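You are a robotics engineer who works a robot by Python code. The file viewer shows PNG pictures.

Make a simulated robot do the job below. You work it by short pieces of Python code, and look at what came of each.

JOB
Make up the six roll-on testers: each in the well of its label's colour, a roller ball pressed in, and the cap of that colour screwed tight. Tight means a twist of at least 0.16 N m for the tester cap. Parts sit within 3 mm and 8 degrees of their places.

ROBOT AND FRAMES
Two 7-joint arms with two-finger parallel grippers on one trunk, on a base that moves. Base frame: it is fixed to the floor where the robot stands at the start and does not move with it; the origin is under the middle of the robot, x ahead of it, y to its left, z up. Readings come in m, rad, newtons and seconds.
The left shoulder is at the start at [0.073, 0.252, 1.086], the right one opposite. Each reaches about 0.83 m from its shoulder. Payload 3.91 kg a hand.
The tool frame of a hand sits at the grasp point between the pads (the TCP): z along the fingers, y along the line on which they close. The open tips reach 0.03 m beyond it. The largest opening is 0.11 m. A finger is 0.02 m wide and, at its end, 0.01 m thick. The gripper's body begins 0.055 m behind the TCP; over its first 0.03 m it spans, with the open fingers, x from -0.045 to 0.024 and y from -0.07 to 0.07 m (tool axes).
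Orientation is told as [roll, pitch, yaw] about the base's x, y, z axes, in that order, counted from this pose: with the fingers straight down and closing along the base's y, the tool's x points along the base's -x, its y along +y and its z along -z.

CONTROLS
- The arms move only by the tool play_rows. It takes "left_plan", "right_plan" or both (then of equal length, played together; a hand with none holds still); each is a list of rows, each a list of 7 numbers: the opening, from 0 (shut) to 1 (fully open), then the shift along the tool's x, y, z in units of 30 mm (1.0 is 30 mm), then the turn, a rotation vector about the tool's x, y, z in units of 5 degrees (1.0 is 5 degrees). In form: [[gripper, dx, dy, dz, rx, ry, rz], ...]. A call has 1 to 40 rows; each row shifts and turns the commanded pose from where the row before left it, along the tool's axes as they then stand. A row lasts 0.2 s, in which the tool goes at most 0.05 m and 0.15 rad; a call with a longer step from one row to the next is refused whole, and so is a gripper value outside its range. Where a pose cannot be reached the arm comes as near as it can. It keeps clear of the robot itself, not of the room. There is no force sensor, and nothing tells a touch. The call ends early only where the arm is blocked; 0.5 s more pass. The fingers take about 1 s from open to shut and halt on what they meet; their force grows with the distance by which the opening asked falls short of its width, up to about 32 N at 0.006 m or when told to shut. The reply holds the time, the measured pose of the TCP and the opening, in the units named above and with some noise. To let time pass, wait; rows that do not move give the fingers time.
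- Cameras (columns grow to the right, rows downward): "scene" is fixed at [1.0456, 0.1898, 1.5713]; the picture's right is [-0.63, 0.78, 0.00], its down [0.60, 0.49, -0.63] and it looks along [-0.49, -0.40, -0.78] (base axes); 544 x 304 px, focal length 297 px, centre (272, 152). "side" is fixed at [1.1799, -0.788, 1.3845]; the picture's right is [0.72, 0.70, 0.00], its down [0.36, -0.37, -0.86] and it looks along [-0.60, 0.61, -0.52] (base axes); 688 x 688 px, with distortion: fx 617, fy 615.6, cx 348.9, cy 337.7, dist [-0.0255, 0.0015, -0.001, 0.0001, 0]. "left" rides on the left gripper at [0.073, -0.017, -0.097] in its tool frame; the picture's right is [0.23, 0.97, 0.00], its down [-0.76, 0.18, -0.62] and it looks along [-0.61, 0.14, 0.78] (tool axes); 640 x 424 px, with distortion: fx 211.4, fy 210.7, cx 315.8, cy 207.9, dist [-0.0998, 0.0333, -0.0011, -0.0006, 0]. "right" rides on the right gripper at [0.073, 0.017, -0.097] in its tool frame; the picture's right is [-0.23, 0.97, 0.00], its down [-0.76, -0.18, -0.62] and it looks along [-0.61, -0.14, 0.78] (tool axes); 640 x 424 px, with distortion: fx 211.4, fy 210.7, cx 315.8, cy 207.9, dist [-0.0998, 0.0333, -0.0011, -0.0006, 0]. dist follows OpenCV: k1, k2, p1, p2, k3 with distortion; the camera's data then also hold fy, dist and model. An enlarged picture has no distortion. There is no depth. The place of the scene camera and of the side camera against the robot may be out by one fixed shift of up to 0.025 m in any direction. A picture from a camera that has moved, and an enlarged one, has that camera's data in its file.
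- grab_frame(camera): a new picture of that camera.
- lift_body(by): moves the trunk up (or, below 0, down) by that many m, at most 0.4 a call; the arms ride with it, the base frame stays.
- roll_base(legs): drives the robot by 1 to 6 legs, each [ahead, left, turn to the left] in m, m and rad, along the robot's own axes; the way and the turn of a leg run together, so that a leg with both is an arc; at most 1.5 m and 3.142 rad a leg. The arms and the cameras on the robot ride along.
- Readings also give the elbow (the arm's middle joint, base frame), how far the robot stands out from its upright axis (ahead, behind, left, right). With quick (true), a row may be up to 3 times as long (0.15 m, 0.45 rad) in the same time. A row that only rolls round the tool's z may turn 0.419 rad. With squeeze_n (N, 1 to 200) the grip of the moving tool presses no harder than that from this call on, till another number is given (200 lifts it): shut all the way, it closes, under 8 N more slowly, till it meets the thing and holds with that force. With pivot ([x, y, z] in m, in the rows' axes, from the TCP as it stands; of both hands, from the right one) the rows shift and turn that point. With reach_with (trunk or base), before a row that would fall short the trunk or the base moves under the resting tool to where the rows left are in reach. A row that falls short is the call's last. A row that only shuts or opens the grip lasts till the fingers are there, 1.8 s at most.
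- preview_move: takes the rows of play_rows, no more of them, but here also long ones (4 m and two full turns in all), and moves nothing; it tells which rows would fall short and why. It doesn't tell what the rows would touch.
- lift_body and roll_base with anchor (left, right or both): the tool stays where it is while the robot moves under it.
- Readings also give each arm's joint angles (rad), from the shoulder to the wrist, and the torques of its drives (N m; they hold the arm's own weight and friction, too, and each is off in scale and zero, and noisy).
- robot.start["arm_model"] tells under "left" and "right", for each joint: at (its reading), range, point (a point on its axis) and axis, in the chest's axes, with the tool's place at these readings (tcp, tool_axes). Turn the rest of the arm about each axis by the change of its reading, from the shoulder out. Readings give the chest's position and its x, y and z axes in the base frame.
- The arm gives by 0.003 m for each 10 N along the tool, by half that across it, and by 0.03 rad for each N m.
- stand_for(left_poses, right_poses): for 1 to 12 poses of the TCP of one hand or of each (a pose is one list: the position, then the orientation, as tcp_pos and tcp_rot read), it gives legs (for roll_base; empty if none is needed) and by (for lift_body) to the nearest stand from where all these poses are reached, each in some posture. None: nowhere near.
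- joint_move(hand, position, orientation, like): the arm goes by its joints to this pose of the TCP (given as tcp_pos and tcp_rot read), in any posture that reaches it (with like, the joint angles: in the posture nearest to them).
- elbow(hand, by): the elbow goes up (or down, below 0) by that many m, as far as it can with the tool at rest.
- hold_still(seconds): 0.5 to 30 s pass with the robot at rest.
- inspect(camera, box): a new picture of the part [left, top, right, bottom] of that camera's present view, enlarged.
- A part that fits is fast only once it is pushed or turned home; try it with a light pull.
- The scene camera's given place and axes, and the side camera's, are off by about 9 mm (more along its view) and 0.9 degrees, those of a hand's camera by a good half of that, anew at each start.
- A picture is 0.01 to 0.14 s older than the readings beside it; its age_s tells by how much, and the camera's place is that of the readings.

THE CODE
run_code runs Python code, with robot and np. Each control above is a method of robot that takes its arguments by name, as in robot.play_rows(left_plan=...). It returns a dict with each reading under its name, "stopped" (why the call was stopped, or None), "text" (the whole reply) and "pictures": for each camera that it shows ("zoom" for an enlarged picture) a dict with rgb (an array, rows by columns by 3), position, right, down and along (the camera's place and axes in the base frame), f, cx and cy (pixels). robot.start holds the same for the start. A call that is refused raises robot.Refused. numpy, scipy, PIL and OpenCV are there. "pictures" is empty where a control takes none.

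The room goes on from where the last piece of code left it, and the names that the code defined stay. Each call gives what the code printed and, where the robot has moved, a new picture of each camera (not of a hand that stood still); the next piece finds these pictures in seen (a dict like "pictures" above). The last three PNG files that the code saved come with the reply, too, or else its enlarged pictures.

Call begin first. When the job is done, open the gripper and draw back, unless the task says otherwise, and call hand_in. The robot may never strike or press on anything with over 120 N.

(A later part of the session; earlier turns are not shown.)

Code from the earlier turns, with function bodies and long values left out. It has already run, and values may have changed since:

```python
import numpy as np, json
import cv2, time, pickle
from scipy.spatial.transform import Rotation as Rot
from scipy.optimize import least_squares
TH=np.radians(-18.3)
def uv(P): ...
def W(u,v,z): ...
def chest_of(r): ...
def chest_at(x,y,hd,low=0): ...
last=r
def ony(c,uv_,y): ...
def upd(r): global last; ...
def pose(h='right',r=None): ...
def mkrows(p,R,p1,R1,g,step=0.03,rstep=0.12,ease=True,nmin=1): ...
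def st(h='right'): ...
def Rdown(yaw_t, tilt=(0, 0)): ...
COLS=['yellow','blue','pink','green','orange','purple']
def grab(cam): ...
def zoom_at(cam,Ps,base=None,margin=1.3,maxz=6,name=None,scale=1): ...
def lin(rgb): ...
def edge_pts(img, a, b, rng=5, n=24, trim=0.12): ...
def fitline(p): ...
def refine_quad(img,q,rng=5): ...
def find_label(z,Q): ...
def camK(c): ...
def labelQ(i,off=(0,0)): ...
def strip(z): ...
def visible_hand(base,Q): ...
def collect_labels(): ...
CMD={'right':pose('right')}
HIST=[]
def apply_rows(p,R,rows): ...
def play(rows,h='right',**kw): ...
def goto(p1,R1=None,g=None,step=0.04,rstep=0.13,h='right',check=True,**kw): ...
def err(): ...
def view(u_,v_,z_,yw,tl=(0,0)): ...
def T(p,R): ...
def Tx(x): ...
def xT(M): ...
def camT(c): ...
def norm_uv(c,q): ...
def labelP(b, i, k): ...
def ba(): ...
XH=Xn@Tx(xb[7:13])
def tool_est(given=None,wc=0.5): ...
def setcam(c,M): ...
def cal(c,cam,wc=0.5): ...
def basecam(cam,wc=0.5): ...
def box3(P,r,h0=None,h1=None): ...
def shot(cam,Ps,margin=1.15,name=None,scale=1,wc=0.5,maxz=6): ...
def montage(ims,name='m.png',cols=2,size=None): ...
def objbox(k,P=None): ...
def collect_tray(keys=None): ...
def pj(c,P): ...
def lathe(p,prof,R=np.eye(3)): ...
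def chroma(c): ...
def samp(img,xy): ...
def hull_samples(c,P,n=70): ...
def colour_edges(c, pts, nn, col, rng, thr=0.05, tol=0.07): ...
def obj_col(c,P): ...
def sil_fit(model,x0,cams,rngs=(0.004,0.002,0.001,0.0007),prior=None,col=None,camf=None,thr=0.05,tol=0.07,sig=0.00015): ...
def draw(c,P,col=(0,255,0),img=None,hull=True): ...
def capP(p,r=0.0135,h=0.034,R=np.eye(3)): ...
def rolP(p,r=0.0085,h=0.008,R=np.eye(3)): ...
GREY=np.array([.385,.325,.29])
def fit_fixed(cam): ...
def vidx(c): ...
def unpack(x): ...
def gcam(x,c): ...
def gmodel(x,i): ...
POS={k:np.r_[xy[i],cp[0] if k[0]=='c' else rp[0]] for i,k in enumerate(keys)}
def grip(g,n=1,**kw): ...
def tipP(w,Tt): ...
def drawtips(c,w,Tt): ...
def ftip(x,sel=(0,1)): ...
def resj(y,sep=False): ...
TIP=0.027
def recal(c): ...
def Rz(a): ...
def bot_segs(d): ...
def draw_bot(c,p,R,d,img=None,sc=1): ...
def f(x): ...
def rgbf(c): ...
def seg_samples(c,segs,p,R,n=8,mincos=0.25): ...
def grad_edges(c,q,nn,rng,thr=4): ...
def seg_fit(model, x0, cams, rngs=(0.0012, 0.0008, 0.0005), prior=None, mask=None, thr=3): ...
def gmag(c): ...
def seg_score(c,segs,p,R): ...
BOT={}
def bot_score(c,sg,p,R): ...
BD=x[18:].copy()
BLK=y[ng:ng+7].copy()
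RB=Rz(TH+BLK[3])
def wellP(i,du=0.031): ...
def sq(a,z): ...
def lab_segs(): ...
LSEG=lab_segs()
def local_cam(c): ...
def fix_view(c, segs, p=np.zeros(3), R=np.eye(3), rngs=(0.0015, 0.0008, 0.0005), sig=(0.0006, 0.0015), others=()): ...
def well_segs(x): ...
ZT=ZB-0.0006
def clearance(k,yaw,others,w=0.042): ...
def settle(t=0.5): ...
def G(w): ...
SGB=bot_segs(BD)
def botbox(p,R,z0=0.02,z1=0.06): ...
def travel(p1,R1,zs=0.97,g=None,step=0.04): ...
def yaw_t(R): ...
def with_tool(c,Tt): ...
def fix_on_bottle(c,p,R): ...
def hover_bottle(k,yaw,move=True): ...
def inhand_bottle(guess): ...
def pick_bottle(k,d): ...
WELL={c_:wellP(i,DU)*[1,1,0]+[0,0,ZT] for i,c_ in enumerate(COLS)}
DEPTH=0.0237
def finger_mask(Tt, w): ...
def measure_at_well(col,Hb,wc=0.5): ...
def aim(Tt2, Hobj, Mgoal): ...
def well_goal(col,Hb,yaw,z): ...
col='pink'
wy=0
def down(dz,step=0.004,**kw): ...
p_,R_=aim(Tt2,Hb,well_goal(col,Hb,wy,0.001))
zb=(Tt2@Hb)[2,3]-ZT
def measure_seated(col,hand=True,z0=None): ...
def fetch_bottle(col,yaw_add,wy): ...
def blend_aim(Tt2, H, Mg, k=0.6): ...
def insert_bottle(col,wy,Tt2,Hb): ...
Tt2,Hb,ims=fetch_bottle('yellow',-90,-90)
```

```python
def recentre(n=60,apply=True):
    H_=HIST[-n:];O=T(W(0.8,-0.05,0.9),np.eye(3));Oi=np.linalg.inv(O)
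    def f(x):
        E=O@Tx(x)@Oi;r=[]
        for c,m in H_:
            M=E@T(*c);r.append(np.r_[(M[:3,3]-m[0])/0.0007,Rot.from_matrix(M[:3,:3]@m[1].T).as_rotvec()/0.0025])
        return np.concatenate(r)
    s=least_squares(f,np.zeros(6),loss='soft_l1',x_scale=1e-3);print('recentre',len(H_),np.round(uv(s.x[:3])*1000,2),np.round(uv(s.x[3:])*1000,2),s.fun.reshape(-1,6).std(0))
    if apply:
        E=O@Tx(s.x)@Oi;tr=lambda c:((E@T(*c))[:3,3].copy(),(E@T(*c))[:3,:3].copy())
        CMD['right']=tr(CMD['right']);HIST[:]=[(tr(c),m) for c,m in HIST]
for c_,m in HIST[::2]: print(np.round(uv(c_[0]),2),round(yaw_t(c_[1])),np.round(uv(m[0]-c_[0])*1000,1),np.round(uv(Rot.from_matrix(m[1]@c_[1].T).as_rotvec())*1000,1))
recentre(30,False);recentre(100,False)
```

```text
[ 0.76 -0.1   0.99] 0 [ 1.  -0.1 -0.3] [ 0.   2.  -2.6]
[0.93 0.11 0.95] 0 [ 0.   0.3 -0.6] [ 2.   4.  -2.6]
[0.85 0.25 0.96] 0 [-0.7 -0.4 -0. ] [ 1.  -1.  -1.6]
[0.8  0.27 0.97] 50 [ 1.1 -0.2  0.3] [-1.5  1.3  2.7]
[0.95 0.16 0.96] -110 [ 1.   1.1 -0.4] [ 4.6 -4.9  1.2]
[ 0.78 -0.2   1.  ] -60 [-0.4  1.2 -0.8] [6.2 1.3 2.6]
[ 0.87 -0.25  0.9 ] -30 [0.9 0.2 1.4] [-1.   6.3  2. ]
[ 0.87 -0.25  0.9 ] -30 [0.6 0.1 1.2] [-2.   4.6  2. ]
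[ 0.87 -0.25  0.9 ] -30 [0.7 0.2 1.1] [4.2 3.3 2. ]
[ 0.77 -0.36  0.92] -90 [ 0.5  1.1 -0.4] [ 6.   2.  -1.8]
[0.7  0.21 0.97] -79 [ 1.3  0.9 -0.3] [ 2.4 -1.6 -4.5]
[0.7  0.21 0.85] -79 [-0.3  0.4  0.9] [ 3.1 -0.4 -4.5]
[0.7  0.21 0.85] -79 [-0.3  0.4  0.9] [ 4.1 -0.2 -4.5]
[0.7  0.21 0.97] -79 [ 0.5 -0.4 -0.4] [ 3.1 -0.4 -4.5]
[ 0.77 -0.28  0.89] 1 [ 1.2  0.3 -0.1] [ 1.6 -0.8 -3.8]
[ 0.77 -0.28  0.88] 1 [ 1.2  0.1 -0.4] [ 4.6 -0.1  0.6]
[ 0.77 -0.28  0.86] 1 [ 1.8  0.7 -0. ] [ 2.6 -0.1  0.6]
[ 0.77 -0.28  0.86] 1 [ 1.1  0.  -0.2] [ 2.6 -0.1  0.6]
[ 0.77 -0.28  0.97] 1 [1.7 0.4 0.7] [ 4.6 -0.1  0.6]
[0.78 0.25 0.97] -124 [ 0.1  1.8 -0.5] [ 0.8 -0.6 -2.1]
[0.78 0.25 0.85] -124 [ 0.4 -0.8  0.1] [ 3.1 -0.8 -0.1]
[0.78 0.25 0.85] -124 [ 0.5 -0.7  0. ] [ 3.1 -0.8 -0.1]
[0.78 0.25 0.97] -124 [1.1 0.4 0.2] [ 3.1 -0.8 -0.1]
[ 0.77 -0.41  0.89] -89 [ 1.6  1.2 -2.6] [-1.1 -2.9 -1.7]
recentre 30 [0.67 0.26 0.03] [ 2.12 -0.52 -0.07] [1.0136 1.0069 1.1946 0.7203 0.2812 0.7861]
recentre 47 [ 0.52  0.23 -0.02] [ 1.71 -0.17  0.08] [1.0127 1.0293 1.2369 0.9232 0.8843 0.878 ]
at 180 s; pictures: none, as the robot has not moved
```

```python
recentre(100)
def lab_shot(i,wc,yaw=None):
    yaw=yaw_t(CMD['right'][1]);js=[i]
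    if -135<yaw<-45 and i<5: js=[i,i+1]
    LQ=np.array([labelP(BLK,j,k_) for j in js for k_ in range(4)])
    return shot('right',LQ,margin=1.6 if len(js)==1 else 1.1,wc=wc),LQ[:4]
def measure_at_well(col,Hb,wc=0.5):
    i=COLS.index(col);Tt0=tool_est(None,wc);M=Tt0@Hb;bx=botbox(M[:3,3],M[:3,:3],0,0.06)
    cb=shot('right',bx,wc=wc);cl,LQ=lab_shot(i,wc);Tt=cb['tool']
    cs=shot('side',bx);cc=shot('scene',bx)
    sgl=LSEG[max(0,4*i-4):4*i+8].copy();p0=sgl[:,0].mean(0);sgl[:,:2]-=p0
    Ti=np.linalg.inv(Tt)
    def model(x,c):
        if c.get('role')=='lab':
            M=Tt@np.linalg.inv(Tx(x[:6]))@Ti;return sgl,M[:3,:3]@p0+M[:3,3],M[:3,:3]
        M=Tt@Tx(x[6:])@Hb if c['cam']=='right' else Tt@Tx(x[:6])@Tx(x[6:])@Hb
        return SGB,M[:3,3],M[:3,:3]
    cl=with_tool(cl,Tt);cl['role']='lab'
    pri=lambda x:2*np.array(x)/np.array([.0006]*3+[.0015]*3+[.001,.0003,.001,.004,.008,.004])
    x,e=seg_fit(model,np.zeros(12),[cl],rngs=(0.0025,0.001,0.0005),prior=pri)
    x,e=seg_fit(model,x,[cl,cb],rngs=(0.0006,0.0004),prior=pri)
    msk=finger_mask(Tt@Tx(x[:6]),last['right_grip_width'])
    best=max((sum(bot_score(c,*model(x+np.r_[0,0,0,0,0,0,-.6*t,0,.8*t,0,0,0],c)) for c in(cs,cc)),t) for t in np.arange(-.0021,.0022,.0003));x[6]+=-.6*best[1];x[8]+=.8*best[1]
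    x,e=seg_fit(model,x,[cl,cb,cs,cc],rngs=(0.0006,0.0004),prior=pri,mask=msk)
    Tt2=Tt@Tx(x[:6]);Hb2=Tx(x[6:])@Hb;M=Tt2@Hb2
    off=RB.T@(M[:3,3]-WELL[col]);tilt=RB.T@M[:3,2];yw=(np.degrees(np.arctan2(M[1,0],M[0,0])-TH-BLK[3])+45)%90-45
    print(col,'bottom-well mm',np.round(off*1000,2),'tilt deg',np.round(np.degrees(tilt[:2]),2),'yaw',round(yw,2),e,'dx',np.round(x*1000,1),'t',round(best[1]*1000,1))
    ims=[draw_bot(with_tool(cb,Tt2),M[:3,3],M[:3,:3],BD),draw_bot(cs,M[:3,3],M[:3,:3],BD),draw(with_tool(cl,Tt2),LQ,(0,255,255),None,False),draw_bot(cc,M[:3,3],M[:3,:3],BD)]
    return Tt2,Hb2,ims
Tt2,Hb,ims=measure_at_well('yellow',Hb)
ims=insert_bottle('yellow',-90,Tt2,Hb);montage(ims,size=400)
```

```text
recentre 47 [ 0.52  0.23 -0.02] [ 1.71 -0.17  0.08] [1.0127 1.0293 1.2369 0.9232 0.8843 0.878 ]
yellow bottom-well mm [1.9  1.05 6.16] tilt deg [-0.19  0.06] yaw -0.16 [(55, 0.04), (64, 0.02), (3, 0.05), (64, 0.03)] dx [ 0.4  0.5  0.6 -1.1 -0.1  3.2  0.2  0.  -0.4 -0.7 -0.7 -1.7] t -1.5
yellow bottom-well mm [ 0.36 -0.17  2.23] tilt deg [ 0.21 -0.17] yaw -0.12 [(58, 0.04), (64, 0.02), (8, 0.01), (64, 0.03)] dx [ 0.1  0.7  0.1  0.2 -0.1  2.9 -0.1 -0.   0.1  0.   0.5 -0.1] t -1.2
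yellow bottom-well mm [ 0.32 -0.45 -5.63] tilt deg [ 0.21 -0.17] yaw -0.1 [(52, 0.04), (64, 0.02), (8, 0.01), (64, 0.03)] dx [ 0.   0.6 -0.2  0.6 -0.   2.2 -0.  -0.   0.  -0.3 -0.1 -0.1] t -1.2
yellow bottom-well mm [  0.36   0.   -23.25] tilt deg [ 0.13 -0.01] yaw 0.08 [(54, 0.04), (64, 0.02), (8, 0.05), (64, 0.04)] dx [-0.1  0.4 -0.1  0.1 -2.4  1.4  0.1  0.  -0.2 -0.6  0.5 -2. ] t -0.9
at 188 s; pictures: scene, right, side, m.png
```

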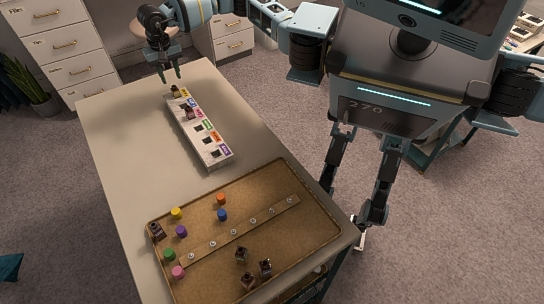

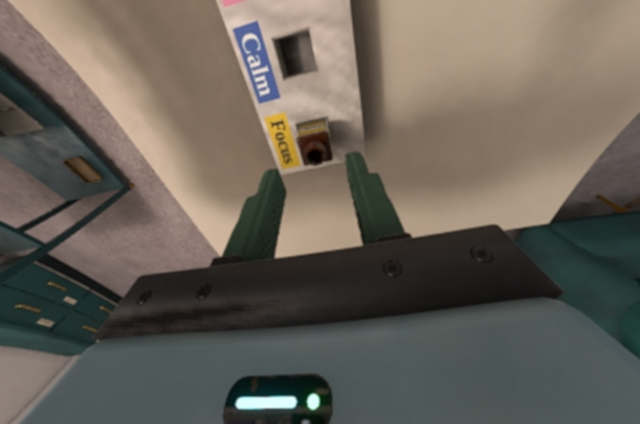

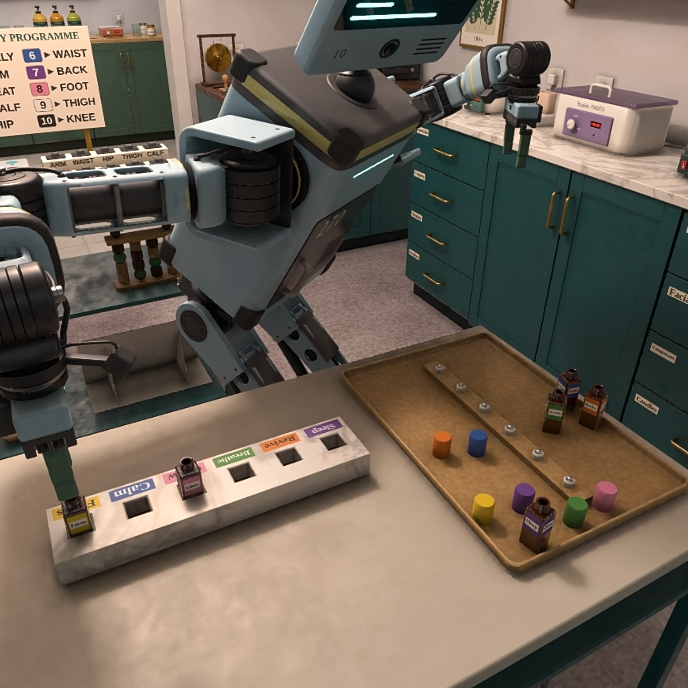

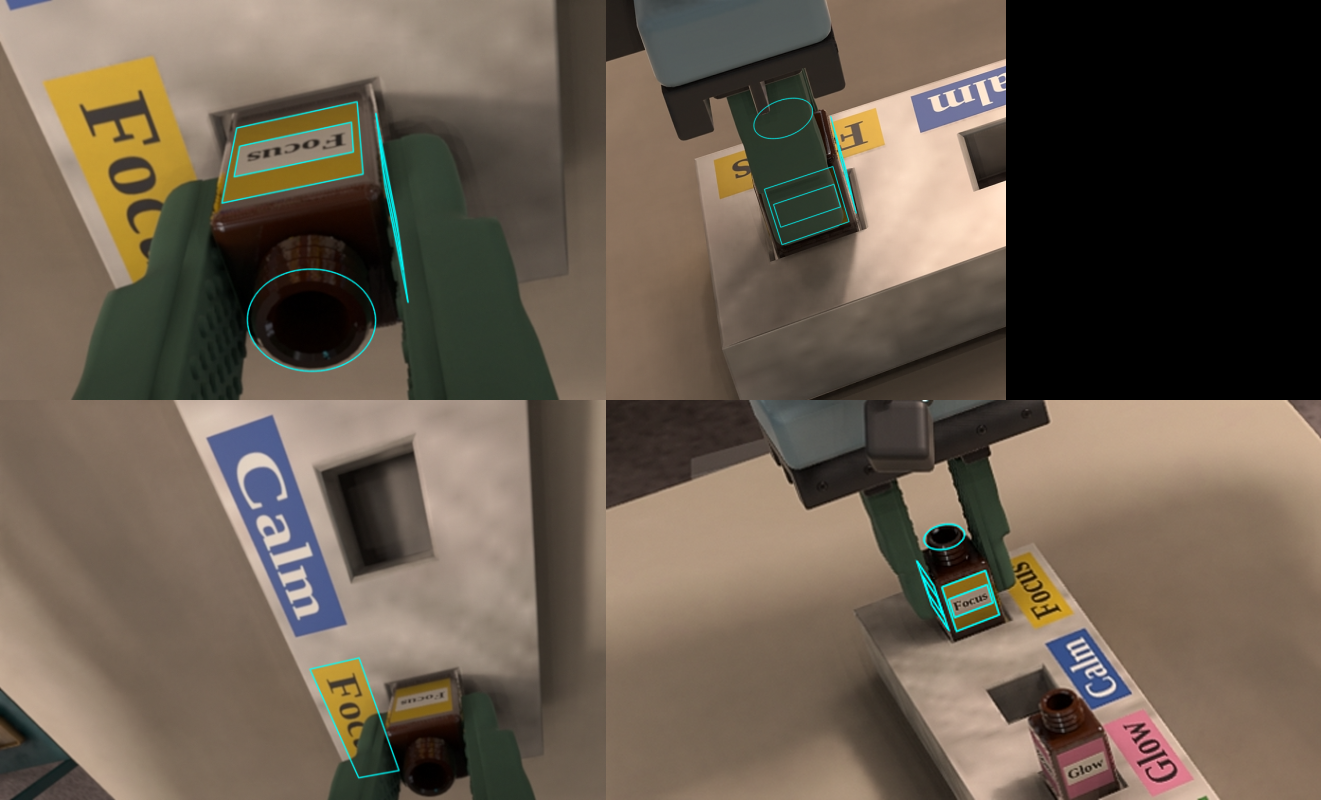

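```python
Tt2,Hb,ims=fetch_bottle('green',0,0)
ims=insert_bottle('green',0,Tt2,Hb);montage(ims[:2],size=400)
```

```text
hover b_green true-cmd mm [-0.96  0.87  0.95] [(64, 0.03)] (array([ 1.1, -0.5,  0.3]), array([-0.7, -0.7,  0.2])) [1.986, 0.658, -1.391, 1.487, -1.677, 1.665, -0.925] [0.7219, -0.2985, 1.0546]
width 0.0255 (array([ 1.7, -0.5, -0.7]), array([-0.7, -0.7,  0.2]))
in hand [-0. -0.  0.  0.  0.  0.] [(64, 0.1)] 0.0255
(array([-0.3, -0. , -1.8]), array([ 5. ,  1.1, -5.4])) [2.037, 2.063, -1.545, 2.182, -1.56, 1.518, -2.41] [0.3705, -0.5405, 1.0948]
green bottom-well mm [-0.12  0.02  7.18] tilt deg [ 0.04 -0.06] yaw -0.15 [(52, 0.02), (64, 0.02), (64, 0.03), (0, None)] dx [-0.2  0.2  0.5 -0.8 -0.1  3.3  0.2 -0.  -0.4  2.3  0.3 -3.2] t -0.0
green bottom-well mm [-0.01  0.14  1.44] tilt deg [ 0.01 -0.16] yaw 0.37 [(54, 0.02), (64, 0.03), (64, 0.03), (0, None)] dx [ 0.5  0.1  0.9 -2.2  0.2 -0.  -0.   0.1 -0.   0.3  0.2 -0.3] t -0.0
green bottom-well mm [ 0.52  0.64 -5.73] tilt deg [ 0.19 -0.1 ] yaw 0.35 [(53, 0.01), (64, 0.04), (64, 0.02), (0, None)] dx [ 0.3  0.4  0.5 -0.6 -0.1 -0.  -0.  -0.   0.   0.   2.3  0.3] t -0.0
green bottom-well mm [  0.1    0.51 -22.97] tilt deg [ 0.05 -0.02] yaw 0.34 [(54, 0.01), (64, 0.02), (64, 0.03), (0, None)] dx [ 0.3  0.3  0.3 -0.5  0.2  0.3  0.   0.  -0.   0.8 -1.6  0.2] t -0.0
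at 218 s; pictures: scene, right, side, m.png
```

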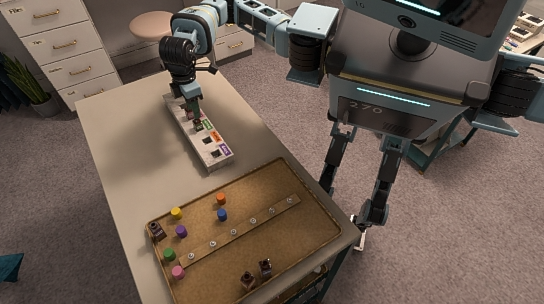

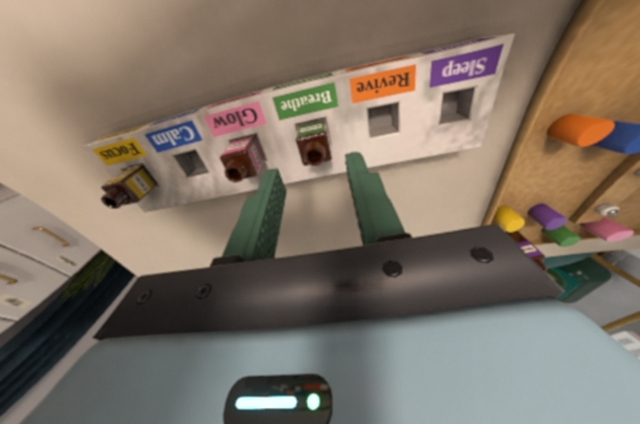

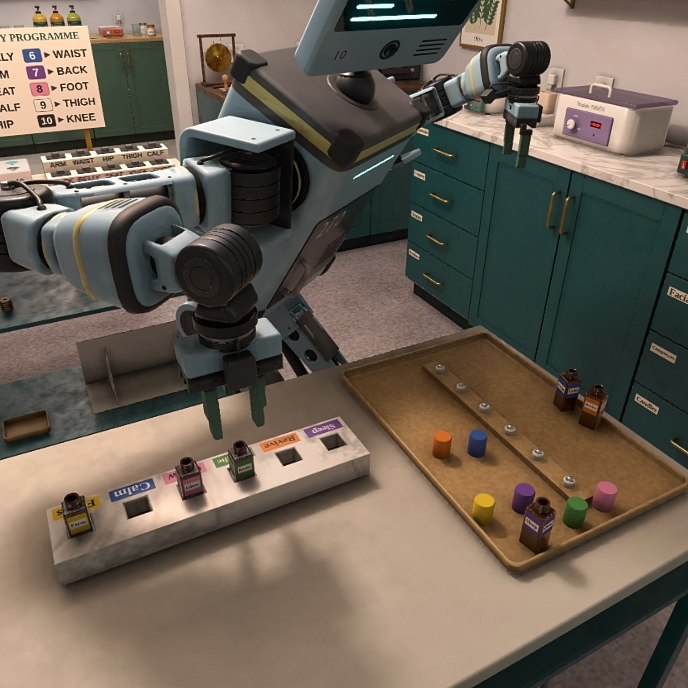

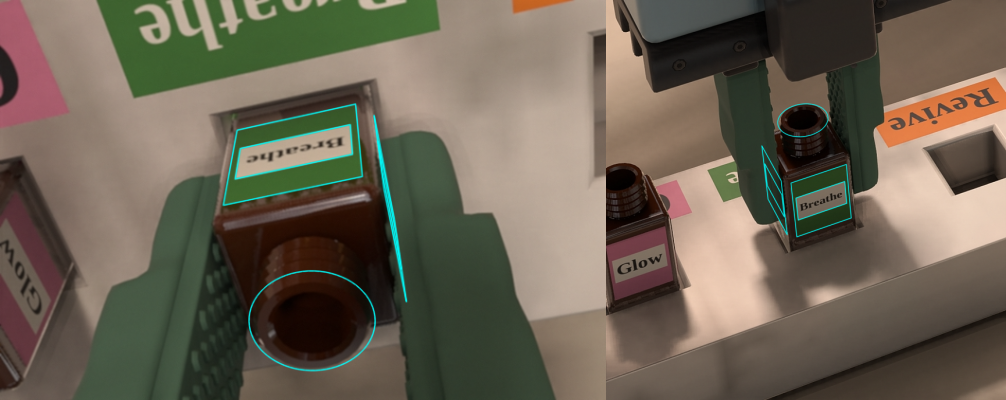

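```python
import scipy.optimize as _so
def least_squares(f,x0,**kw):
    if 'bounds' in kw: return _so.least_squares(f,x0,**kw)
    x0=np.array(x0,float);s=_so.least_squares(lambda d,*a:f(x0+d,*a),np.zeros(len(x0)),**kw);s.x=s.x+x0;return s
Tt2,Hb,ims=fetch_bottle('blue',0,-90)
ims=insert_bottle('blue',-90,Tt2,Hb);montage(ims,size=400)
```

```text
hover b_blue true-cmd mm [-1.22  0.51  0.8 ] [(64, 0.03)] (array([ 0.9, -0.5,  0.1]), array([ 3.9, -0.8,  1. ])) [2.016, 0.503, -1.447, 1.412, -1.66, 1.634, -1.412] [0.7326, -0.2482, 1.0602]
width 0.0255 (array([-0.9,  1.1,  1.8]), array([ 3.9, -0.8,  1. ]))
in hand [-0.2   0.    0.73 -0.21 -3.38 -5.22] [(64, 0.04)] 0.0255
(array([ 1.7, -1. , -2.5]), array([5.6, 0.9, 2.6])) [2.014, 2.224, -1.566, 1.894, -1.531, 1.487, -1.293] [0.3165, -0.5368, 1.104]
blue bottom-well mm [ 1.06 -0.23  5.75] tilt deg [ 0.01 -1.09] yaw -0.07 [(55, 0.03), (63, 0.07), (8, 0.09), (64, 0.04)] dx [-0.8  0.3  1.1 -0.5 13.4  2.2 -0.1  0.   0.2  0.8  2.8  0.6] t 1.8
blue bottom-well mm [0.65 0.05 2.65] tilt deg [-0.04  0.57] yaw 0.12 [(53, 0.02), (63, 0.04), (1, 0.05), (64, 0.03)] dx [-0.2  0.5  0.1 -1.4  0.3  0.   0.1  0.1 -0.   2.4 -4.4  0.3] t 1.8
blue bottom-well mm [ 0.74  0.16 -5.62] tilt deg [-0.06  0.59] yaw 0.14 [(53, 0.03), (64, 0.04), (0, None), (64, 0.03)] dx [-0.1  0.   0.3 -1.6  0.   0.1  0.   0.  -0.1 -0.  -0.4 -0.4] t 1.8
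blue bottom-well mm [  0.72   0.05 -23.27] tilt deg [0.04 0.71] yaw 0.17 [(56, 0.03), (64, 0.03), (0, None), (64, 0.03)] dx [-0.3  0.9  0.2 -0.2 -0.2  0.2  0.1  0.  -0.1  0.1 -1.6 -0.3] t 1.8
at 247 s; pictures: scene, right, side, m.png
```

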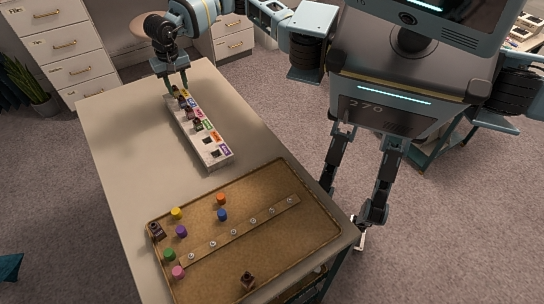

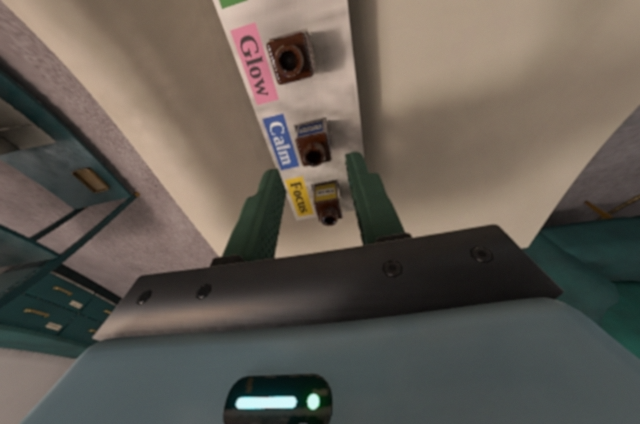

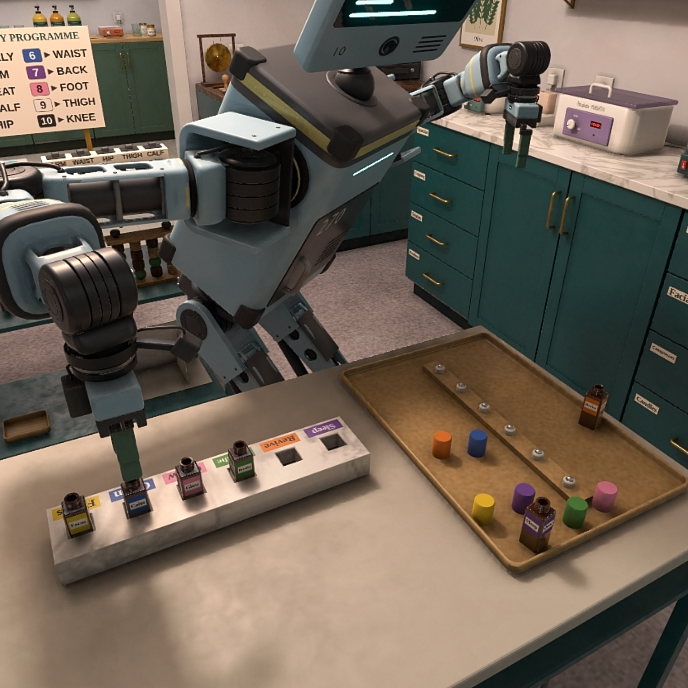

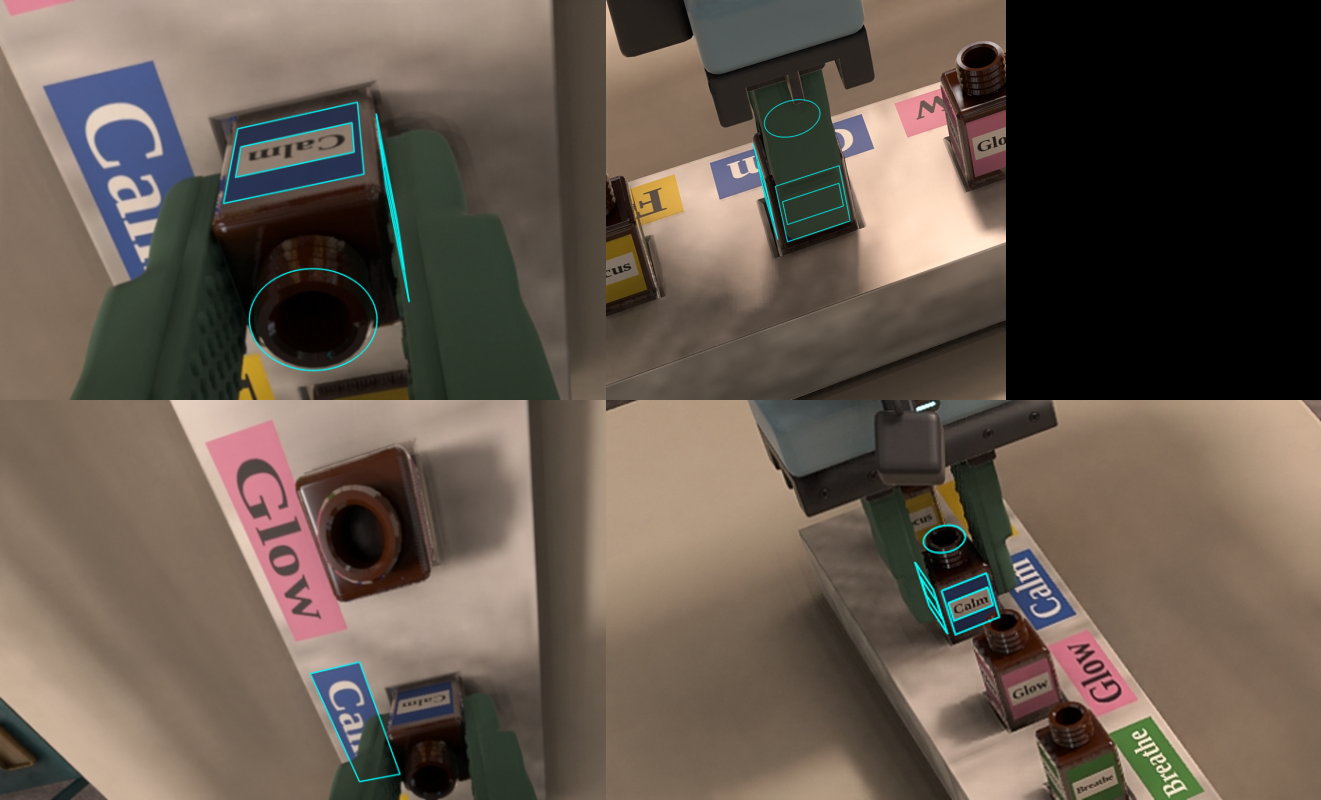

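```python
Tt2,Hb,ims=fetch_bottle('orange',0,0)
ims=insert_bottle('orange',0,Tt2,Hb);montage(ims[:2],size=400)
```

```text
hover b_orange true-cmd mm [-1.91  0.99  0.87] [(64, 0.02)] (array([0.7, 1.7, 1.3]), array([0.6, 1.3, 0.4])) [1.977, 0.442, -1.363, 1.18, -1.735, 1.667, -2.154] [0.7325, -0.2262, 1.0562]
width 0.0257 (array([-0.5,  0.2,  0.1]), array([0.6, 1.3, 0.4]))
in hand [ 0.42 -0.05  0.44 -1.8  -0.13 -2.76] [(64, 0.02)] 0.0257
(array([-0.2, -1.6, -1.7]), array([1.8, 1.9, 2.4])) [1.883, 1.913, -1.445, 2.258, -1.562, 1.466, -2.185] [0.4222, -0.5439, 1.1133]
orange bottom-well mm [-0.58 -1.21  6.72] tilt deg [ 0.12 -0.09] yaw 0.12 [(53, 0.01), (64, 0.01), (69, 0.03), (0, None)] dx [ 0.4 -0.4  0.7 -0.4  0.2 -1.  -0.  -0.  -0.  -0.4  0.7 -0.1] t 0.3
orange bottom-well mm [0.7  0.32 2.61] tilt deg [ 0.09 -0.14] yaw 0.09 [(53, 0.01), (64, 0.02), (69, 0.03), (0, None)] dx [ 0.1  0.1 -0.2 -0.9  0.2 -0.9 -0.  -0.   0.  -0.6 -0.3  0.2] t 0.3
orange bottom-well mm [ 0.7  0.7 -5.4] tilt deg [-0.16 -0.35] yaw 0.11 [(53, 0.01), (64, 0.02), (68, 0.03), (0, None)] dx [ 0.4  0.1 -0.1 -2.   0.1 -1.5  0.   0.  -0.1  0.1 -0.6 -0.6] t -0.0
orange bottom-well mm [  0.54   0.66 -23.5 ] tilt deg [-0.09 -0.23] yaw 0.13 [(54, 0.01), (64, 0.01), (68, 0.03), (0, None)] dx [-0.1 -0.   0.2 -0.3 -0.1 -0.   0.   0.  -0.1  0.2  0.7 -0.9] t -0.0
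at 276 s; pictures: scene, right, side, m.png
```

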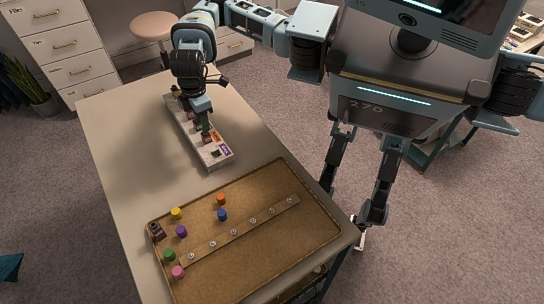

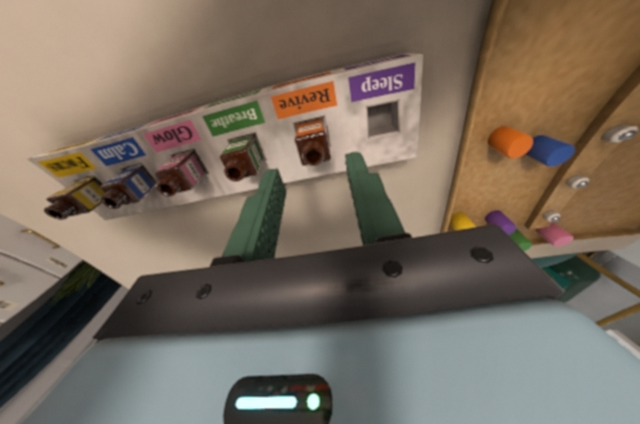

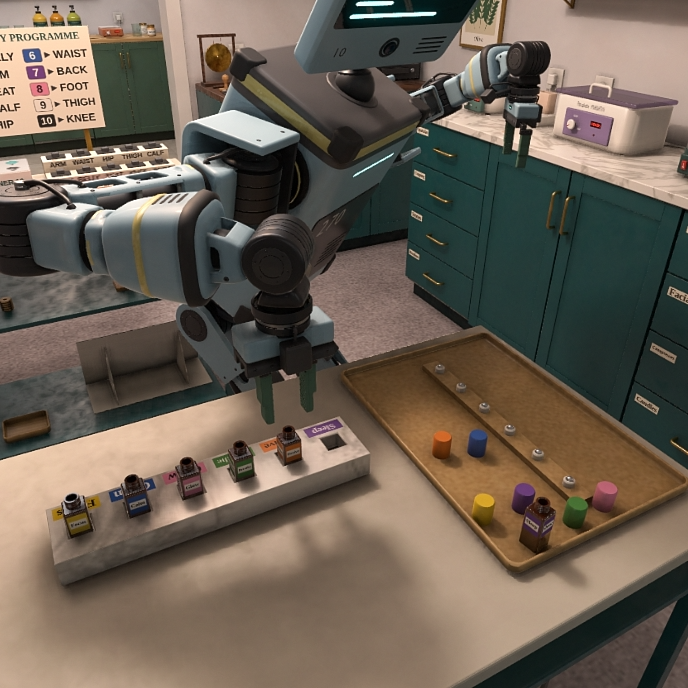

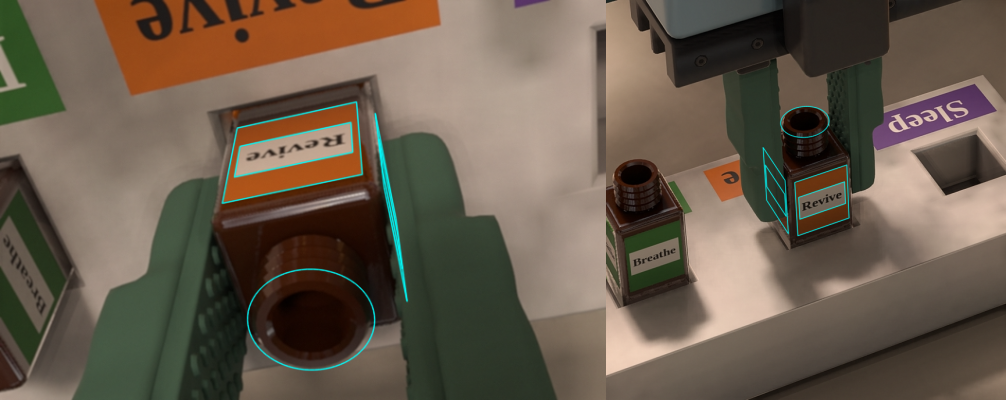

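```python
Tt2,Hb,ims=fetch_bottle('purple',0,0)
ims=insert_bottle('purple',0,Tt2,Hb)
travel(W(0.72,-0.50,1.0),Rdown(-60));settle()
SEAT={};ims=[]
for col in COLS:
    SEAT[col],im=measure_seated(col);ims.append(im[0][150:530,180:510])
montage(ims,cols=3)
```

```text
hover b_purple true-cmd mm [-0.23  1.2   0.06] [(64, 0.02)] (array([ 0.3,  0.4, -0.5]), array([ 0.6,  2.1, -1.3])) [1.939, 0.883, -1.29, 1.1, -1.733, 1.658, -2.503] [0.6964, -0.3681, 1.0553]
width 0.0255 (array([ 0.1, -0.2,  0.3]), array([-1.5,  2.8, -1.3]))
in hand [ 0.01 -0.06 -0.29 -5.2   1.77 -3.24] [(64, 0.01)] 0.0255
(array([-0.6, -0.2, -0.2]), array([ 1.2, -0.2,  2.8])) [1.744, 1.73, -1.258, 2.299, -1.562, 1.503, -1.957] [0.484, -0.5317, 1.1027]
purple bottom-well mm [ 0.09 -0.39  7.61] tilt deg [-0.33 -0.01] yaw 0.16 [(44, 0.01), (63, 0.03), (68, 0.03), (0, None)] dx [ 0.2 -0.3  0.4  0.2 -0.  -0.8  0.   0.   0.1  0.3 -5.8 -0.5] t -0.0
purple bottom-well mm [0.41 0.49 2.27] tilt deg [-0.1  -0.02] yaw 0.2 [(44, 0.01), (61, 0.03), (68, 0.03), (0, None)] dx [ 0.   0.4  0.   0.  -0.1 -1.7  0.  -0.  -0.   0.3  2.  -0.6] t -0.3
purple bottom-well mm [ 0.41  0.37 -5.67] tilt deg [-0.11 -0.01] yaw 0.15 [(44, 0.01), (64, 0.02), (68, 0.03), (0, None)] dx [ 0.4  0.  -0.2 -0.1 -0.  -1.4 -0.   0.1 -0.1  0.2 -0.8  0.6] t -0.3
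purple bottom-well mm [ -0.72  -0.38 -23.68] tilt deg [-0.   0.1] yaw 0.32 [(44, 0.01), (63, 0.04), (68, 0.03), (0, None)] dx [ 1.  -0.2  0.1  0.3  0.  -1.7 -0.   0.   0.2  1.8  2.3 -2.3] t -0.0
yellow seated [ 0.15 -0.08  0.13] [ 0.01  0.16 -0.07] [(64, 0.02), (61, 0.04)] mouth off [ 0.34 -0.09 46.43]
blue seated [0.65 0.03 0.12] [-0.18  0.03  0.18] [(64, 0.03), (64, 0.04)] mouth off [ 0.69  0.25 46.42]
pink seated [ 0.22 -0.75  0.08] [-0.08  0.07  0.52] [(64, 0.02), (64, 0.03)] mouth off [ 0.31 -0.65 46.38]
green seated [0.09 0.38 0.08] [-0.15  0.13  0.77] [(64, 0.02), (64, 0.04)] mouth off [ 0.25  0.57 46.38]
orange seated [0.59 0.68 0.13] [0.03 0.13 0.11] [(126, 0.03), (64, 0.03)] mouth off [ 0.76  0.64 46.43]
purple seated [-0.82 -0.16  0.08] [0.16 0.27 0.27] [(127, 0.03), (62, 0.04)] mouth off [-0.49 -0.34 46.38]
at 308 s; pictures: scene, right, side, m.png
```

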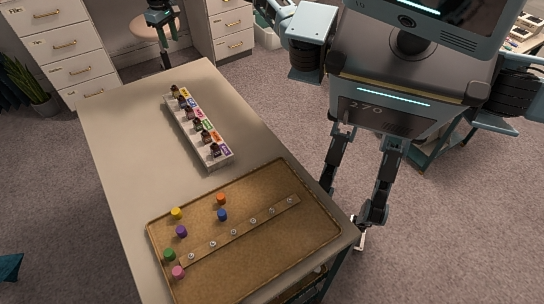

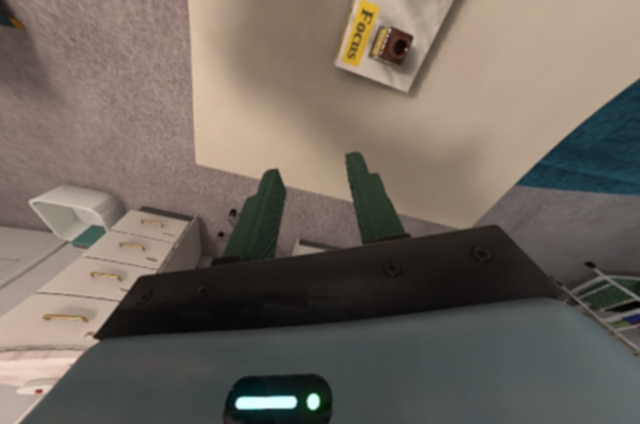

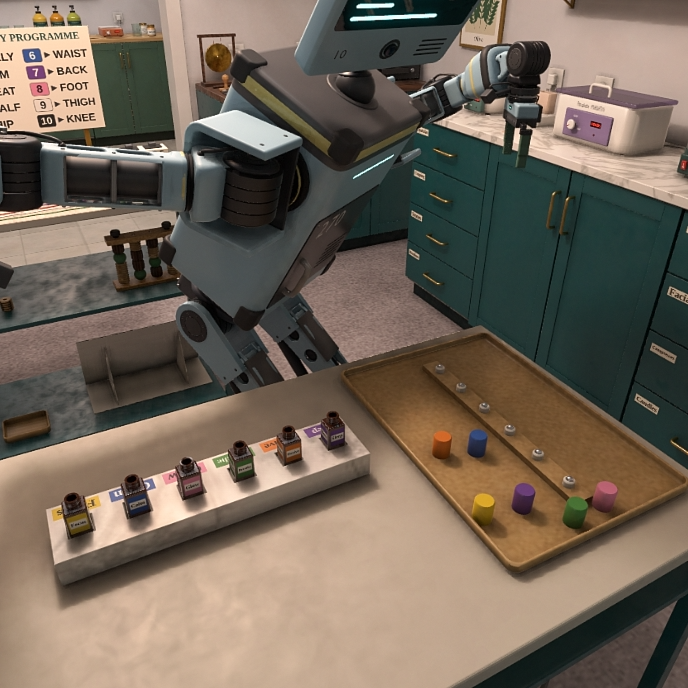

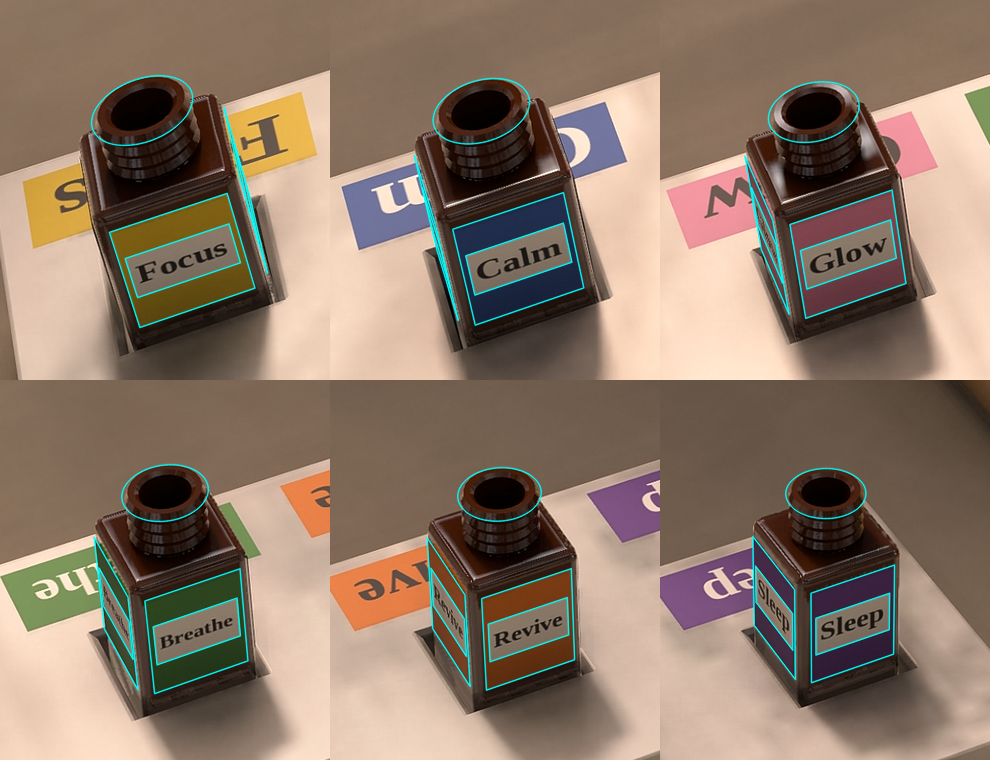

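```python
def crop(c,P,half=90,sc=4,gain=1.0):
    q=pj(c,P);x0,y0=int(q[0]-half),int(q[1]-half);im=np.pad(c['rgb'],((400,400),(400,400),(0,0)))[y0+400:y0+400+2*half,x0+400:x0+400+2*half]
    im=cv2.resize(im,None,fx=sc,fy=sc,interpolation=cv2.INTER_CUBIC)
    if gain!=1: im=(255*(im/255.)**(1/gain)).astype(np.uint8)
    d={k:v for k,v in c.items() if k not in('chr','gm','rgbf')};d.update(rgb=im,f=c['f']*sc,cx=(c['cx']-x0)*sc,cy=(c['cy']-y0)*sc);return d
M=SEAT['yellow'];top=M[:3,3]+M[:3,2]*0.069
cs=shot('side',box3(top,0.01));cc=shot('scene',box3(top,0.01))
ims=[]
for c,h,sc in((cs,80,4),(cc,32,10)):
    d=crop(c,top-[0,0,0.003],h,sc,1.6);ims.append(d['rgb'].copy());im=d['rgb'].copy()
    for r_,z_,col in((0.0055,0.0675,(0,255,0)),(0.0065,0.0685,(255,0,0)),(0.008,0.0685,(0,255,255)),(0.008,0.0575,(255,255,0))): im=draw(d,lathe(M[:3,3],[(r_,z_)],M[:3,:3]),col,im)
    ims.append(im)
montage(ims)
```

```text
at 308 s; pictures: m.png
```

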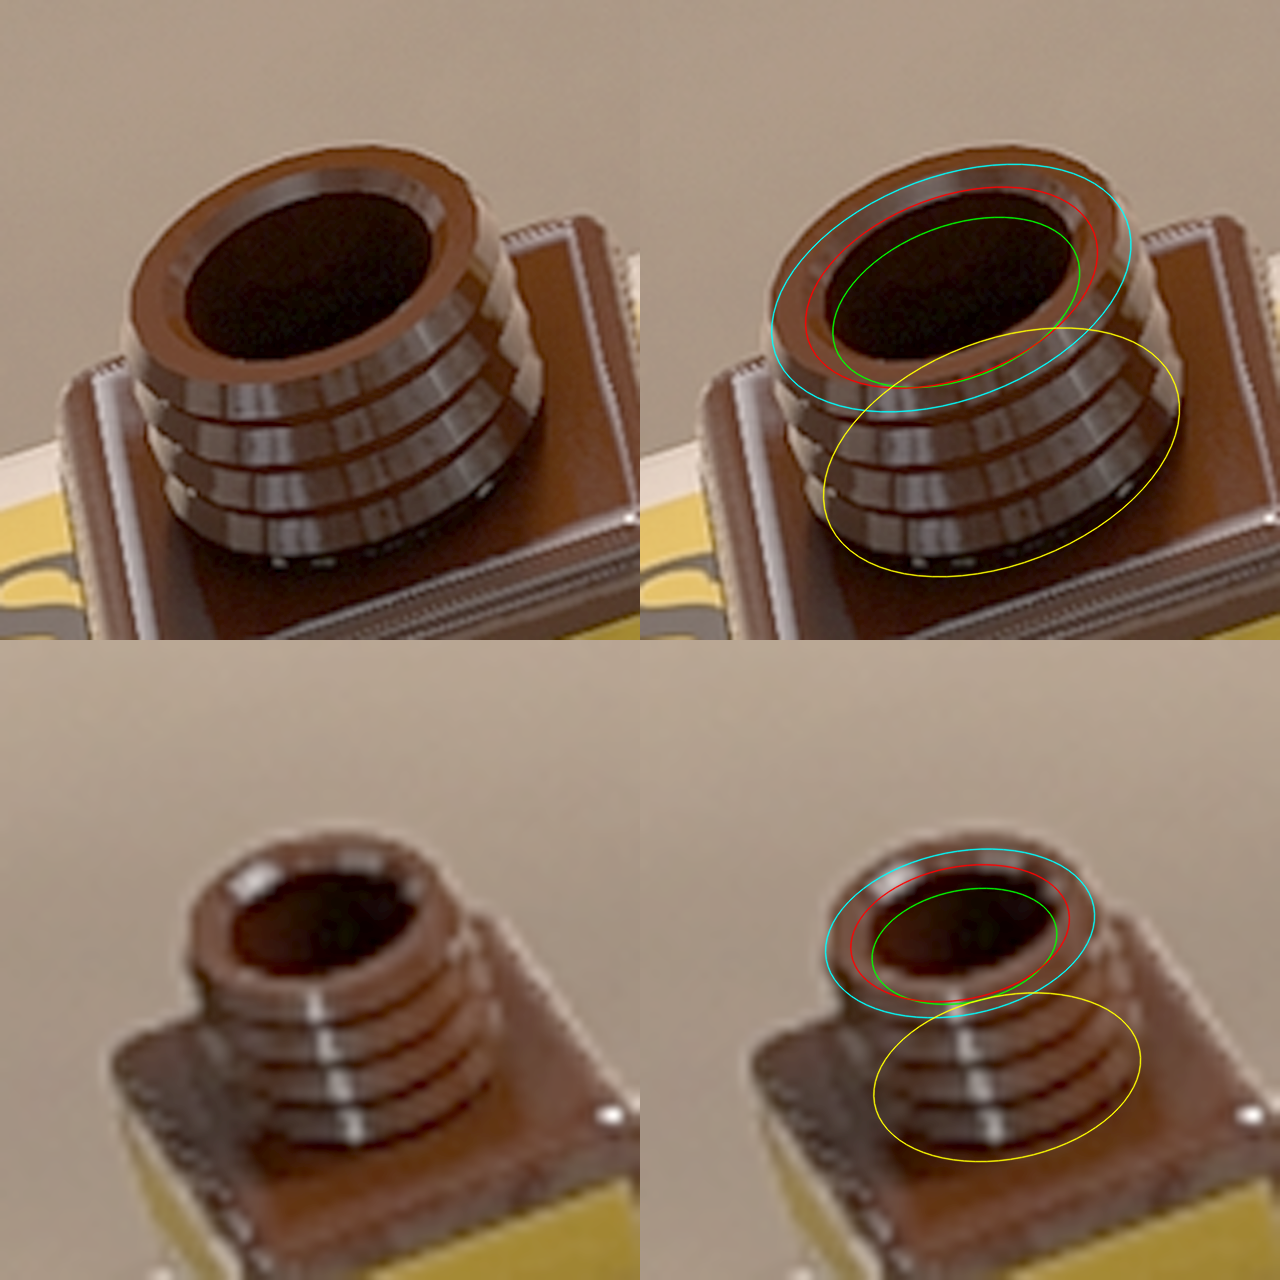

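```python
HB=0.070;ZRACK=0.7968;ZCOL=0.8055
def fix_on_round(c,P,col=None,tol=0.07,rngs=(0.003,0.0015,0.0007,0.0005),sz=0.0003):
    Tt=c['tool'];chroma(c)
    def camf(x,c0): return setcam(c0,Tt@Tx(np.r_[x,0,0,0])@XH)
    x,e,_=sil_fit(lambda x:P,np.zeros(3),[c],rngs=rngs,prior=lambda x:np.array(x)/[.003,.003,sz/3],col=col,camf=camf,tol=tol)
    return with_tool(c,Tt@Tx(np.r_[x,0,0,0])),x,e
def hover_roller(k,yaw,h=0.016,move=True,d0=np.zeros(3)):
    p=POS[k]
    if move: travel(np.r_[p[:2],ZRACK+TIP+h]-d0,Rdown(yaw),g=G(0.028));settle()
    P=rolP(p,0.0076,0.0086);c=shot('right',box3(p,0.012,-0.012,0.012));c2,x,e=fix_on_round(c,P,GREY)
    d=c2['tool'][:3,3]-CMD['right'][0];print('hover',k,'true-cmd mm',np.round(uv(d)*1000,2),e,err(),last['right_joint angles'],last['right_elbow'])
    return c2,d,draw(c2,P)
c2,d,im=hover_roller('r2',0,d0=W(-0.0008,0.0005,0.0005))
cs=shot('side',box3(POS['r2'],0.02,-0.012,0.03))
montage([im,drawtips(cs,last['right_grip_width'],c2['tool'])],size=600)
```

```text
hover r2 true-cmd mm [-0.35 -0.54 -1.62] [(65, 0.08)] (array([-0.3, -0.8, -1.4]), array([ 5. , -4. ,  1.4])) [1.817, 0.892, -1.386, 1.93, -1.759, 1.592, -1.499] [0.687, -0.3728, 1.0227]
at 315 s; pictures: scene, right, side, m.png
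```

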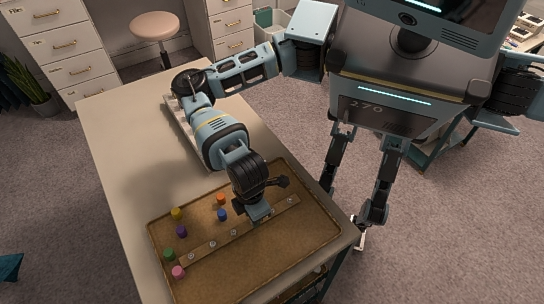

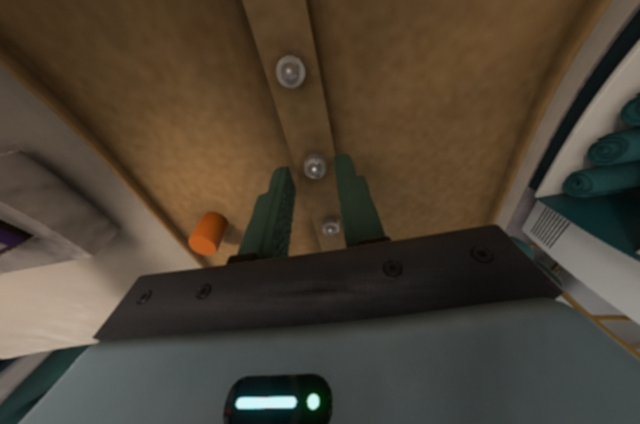

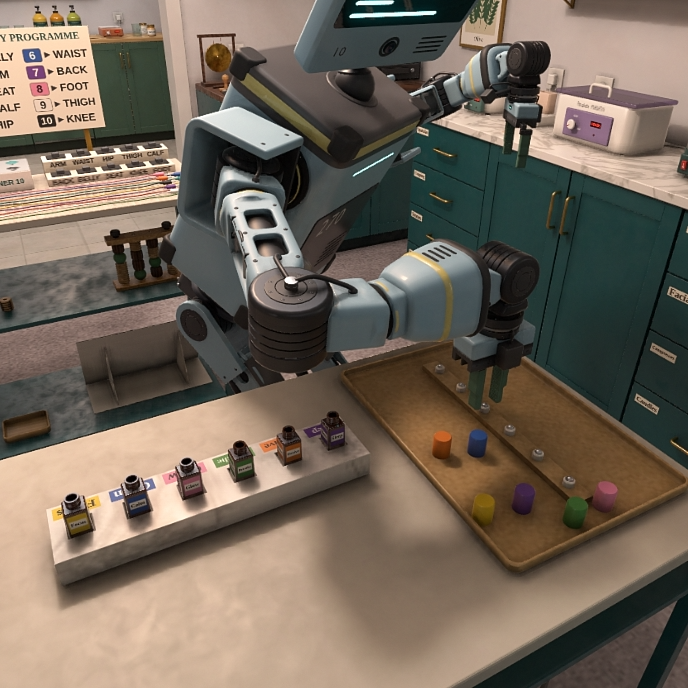

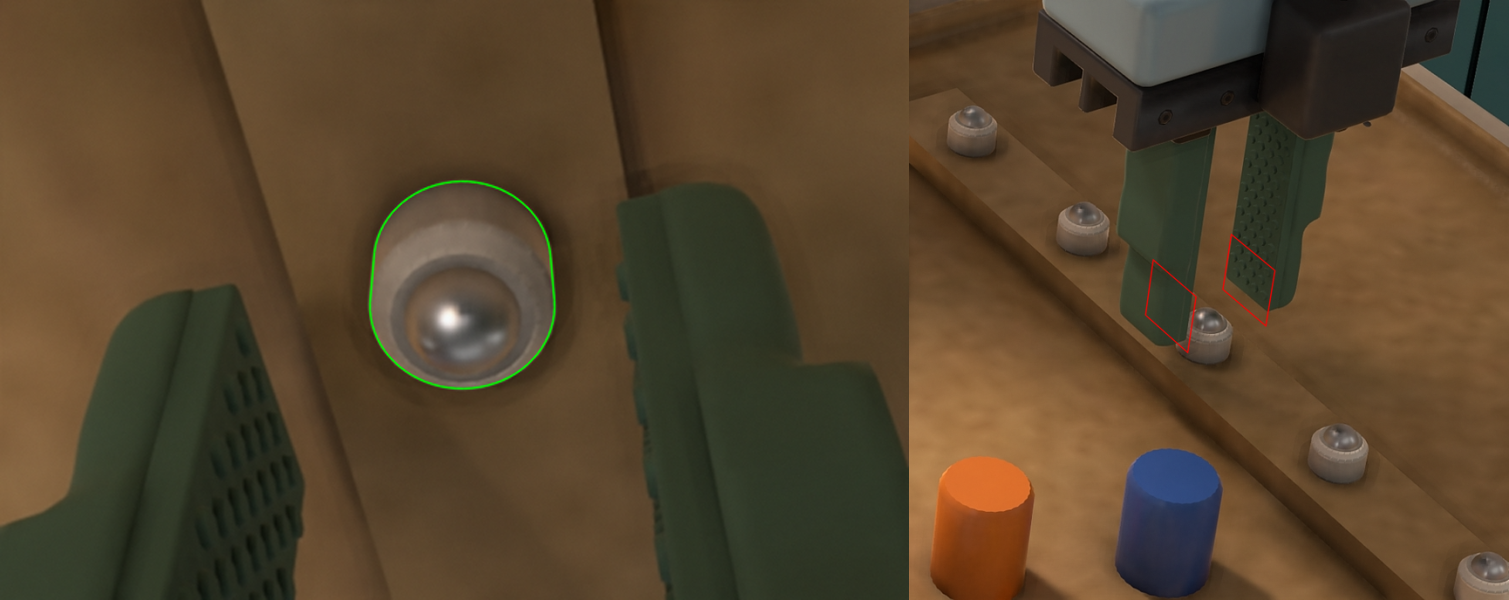

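```python
def tipP(w,Tt): return np.array([Tt[:3,3]+Tt[:3,:3]@np.array([a*0.0097,b*(w/2+.00075),0.0268]) for b in(-1,1) for a in(-1,1)])
k='r2';HR=0.0015
goto(np.r_[POS[k][:2],ZRACK+TIP+HR]-d*0.8,step=0.005);settle()
c2,d2,im=hover_roller(k,0,move=False);print('tool-goal',np.round(uv(c2['tool'][:3,3]-np.r_[POS[k][:2],ZRACK+TIP+HR])*1000,2))
cs=shot('side',box3(POS[k],0.02,-0.012,0.03))
montage([im,drawtips(cs,last['right_grip_width'],c2['tool'])],size=600)
```

```text
hover r2 true-cmd mm [-0.24  0.59 -0.97] [(60, 0.11)] (array([ 0.9,  1.3, -0.8]), array([ 5. , -4. ,  1.4])) [1.794, 0.883, -1.396, 1.916, -1.782, 1.569, -1.504] [0.6879, -0.3699, 1.0206]
tool-goal [0.04 1.03 0.33]
at 317 s; pictures: scene, right, side, m.png
```

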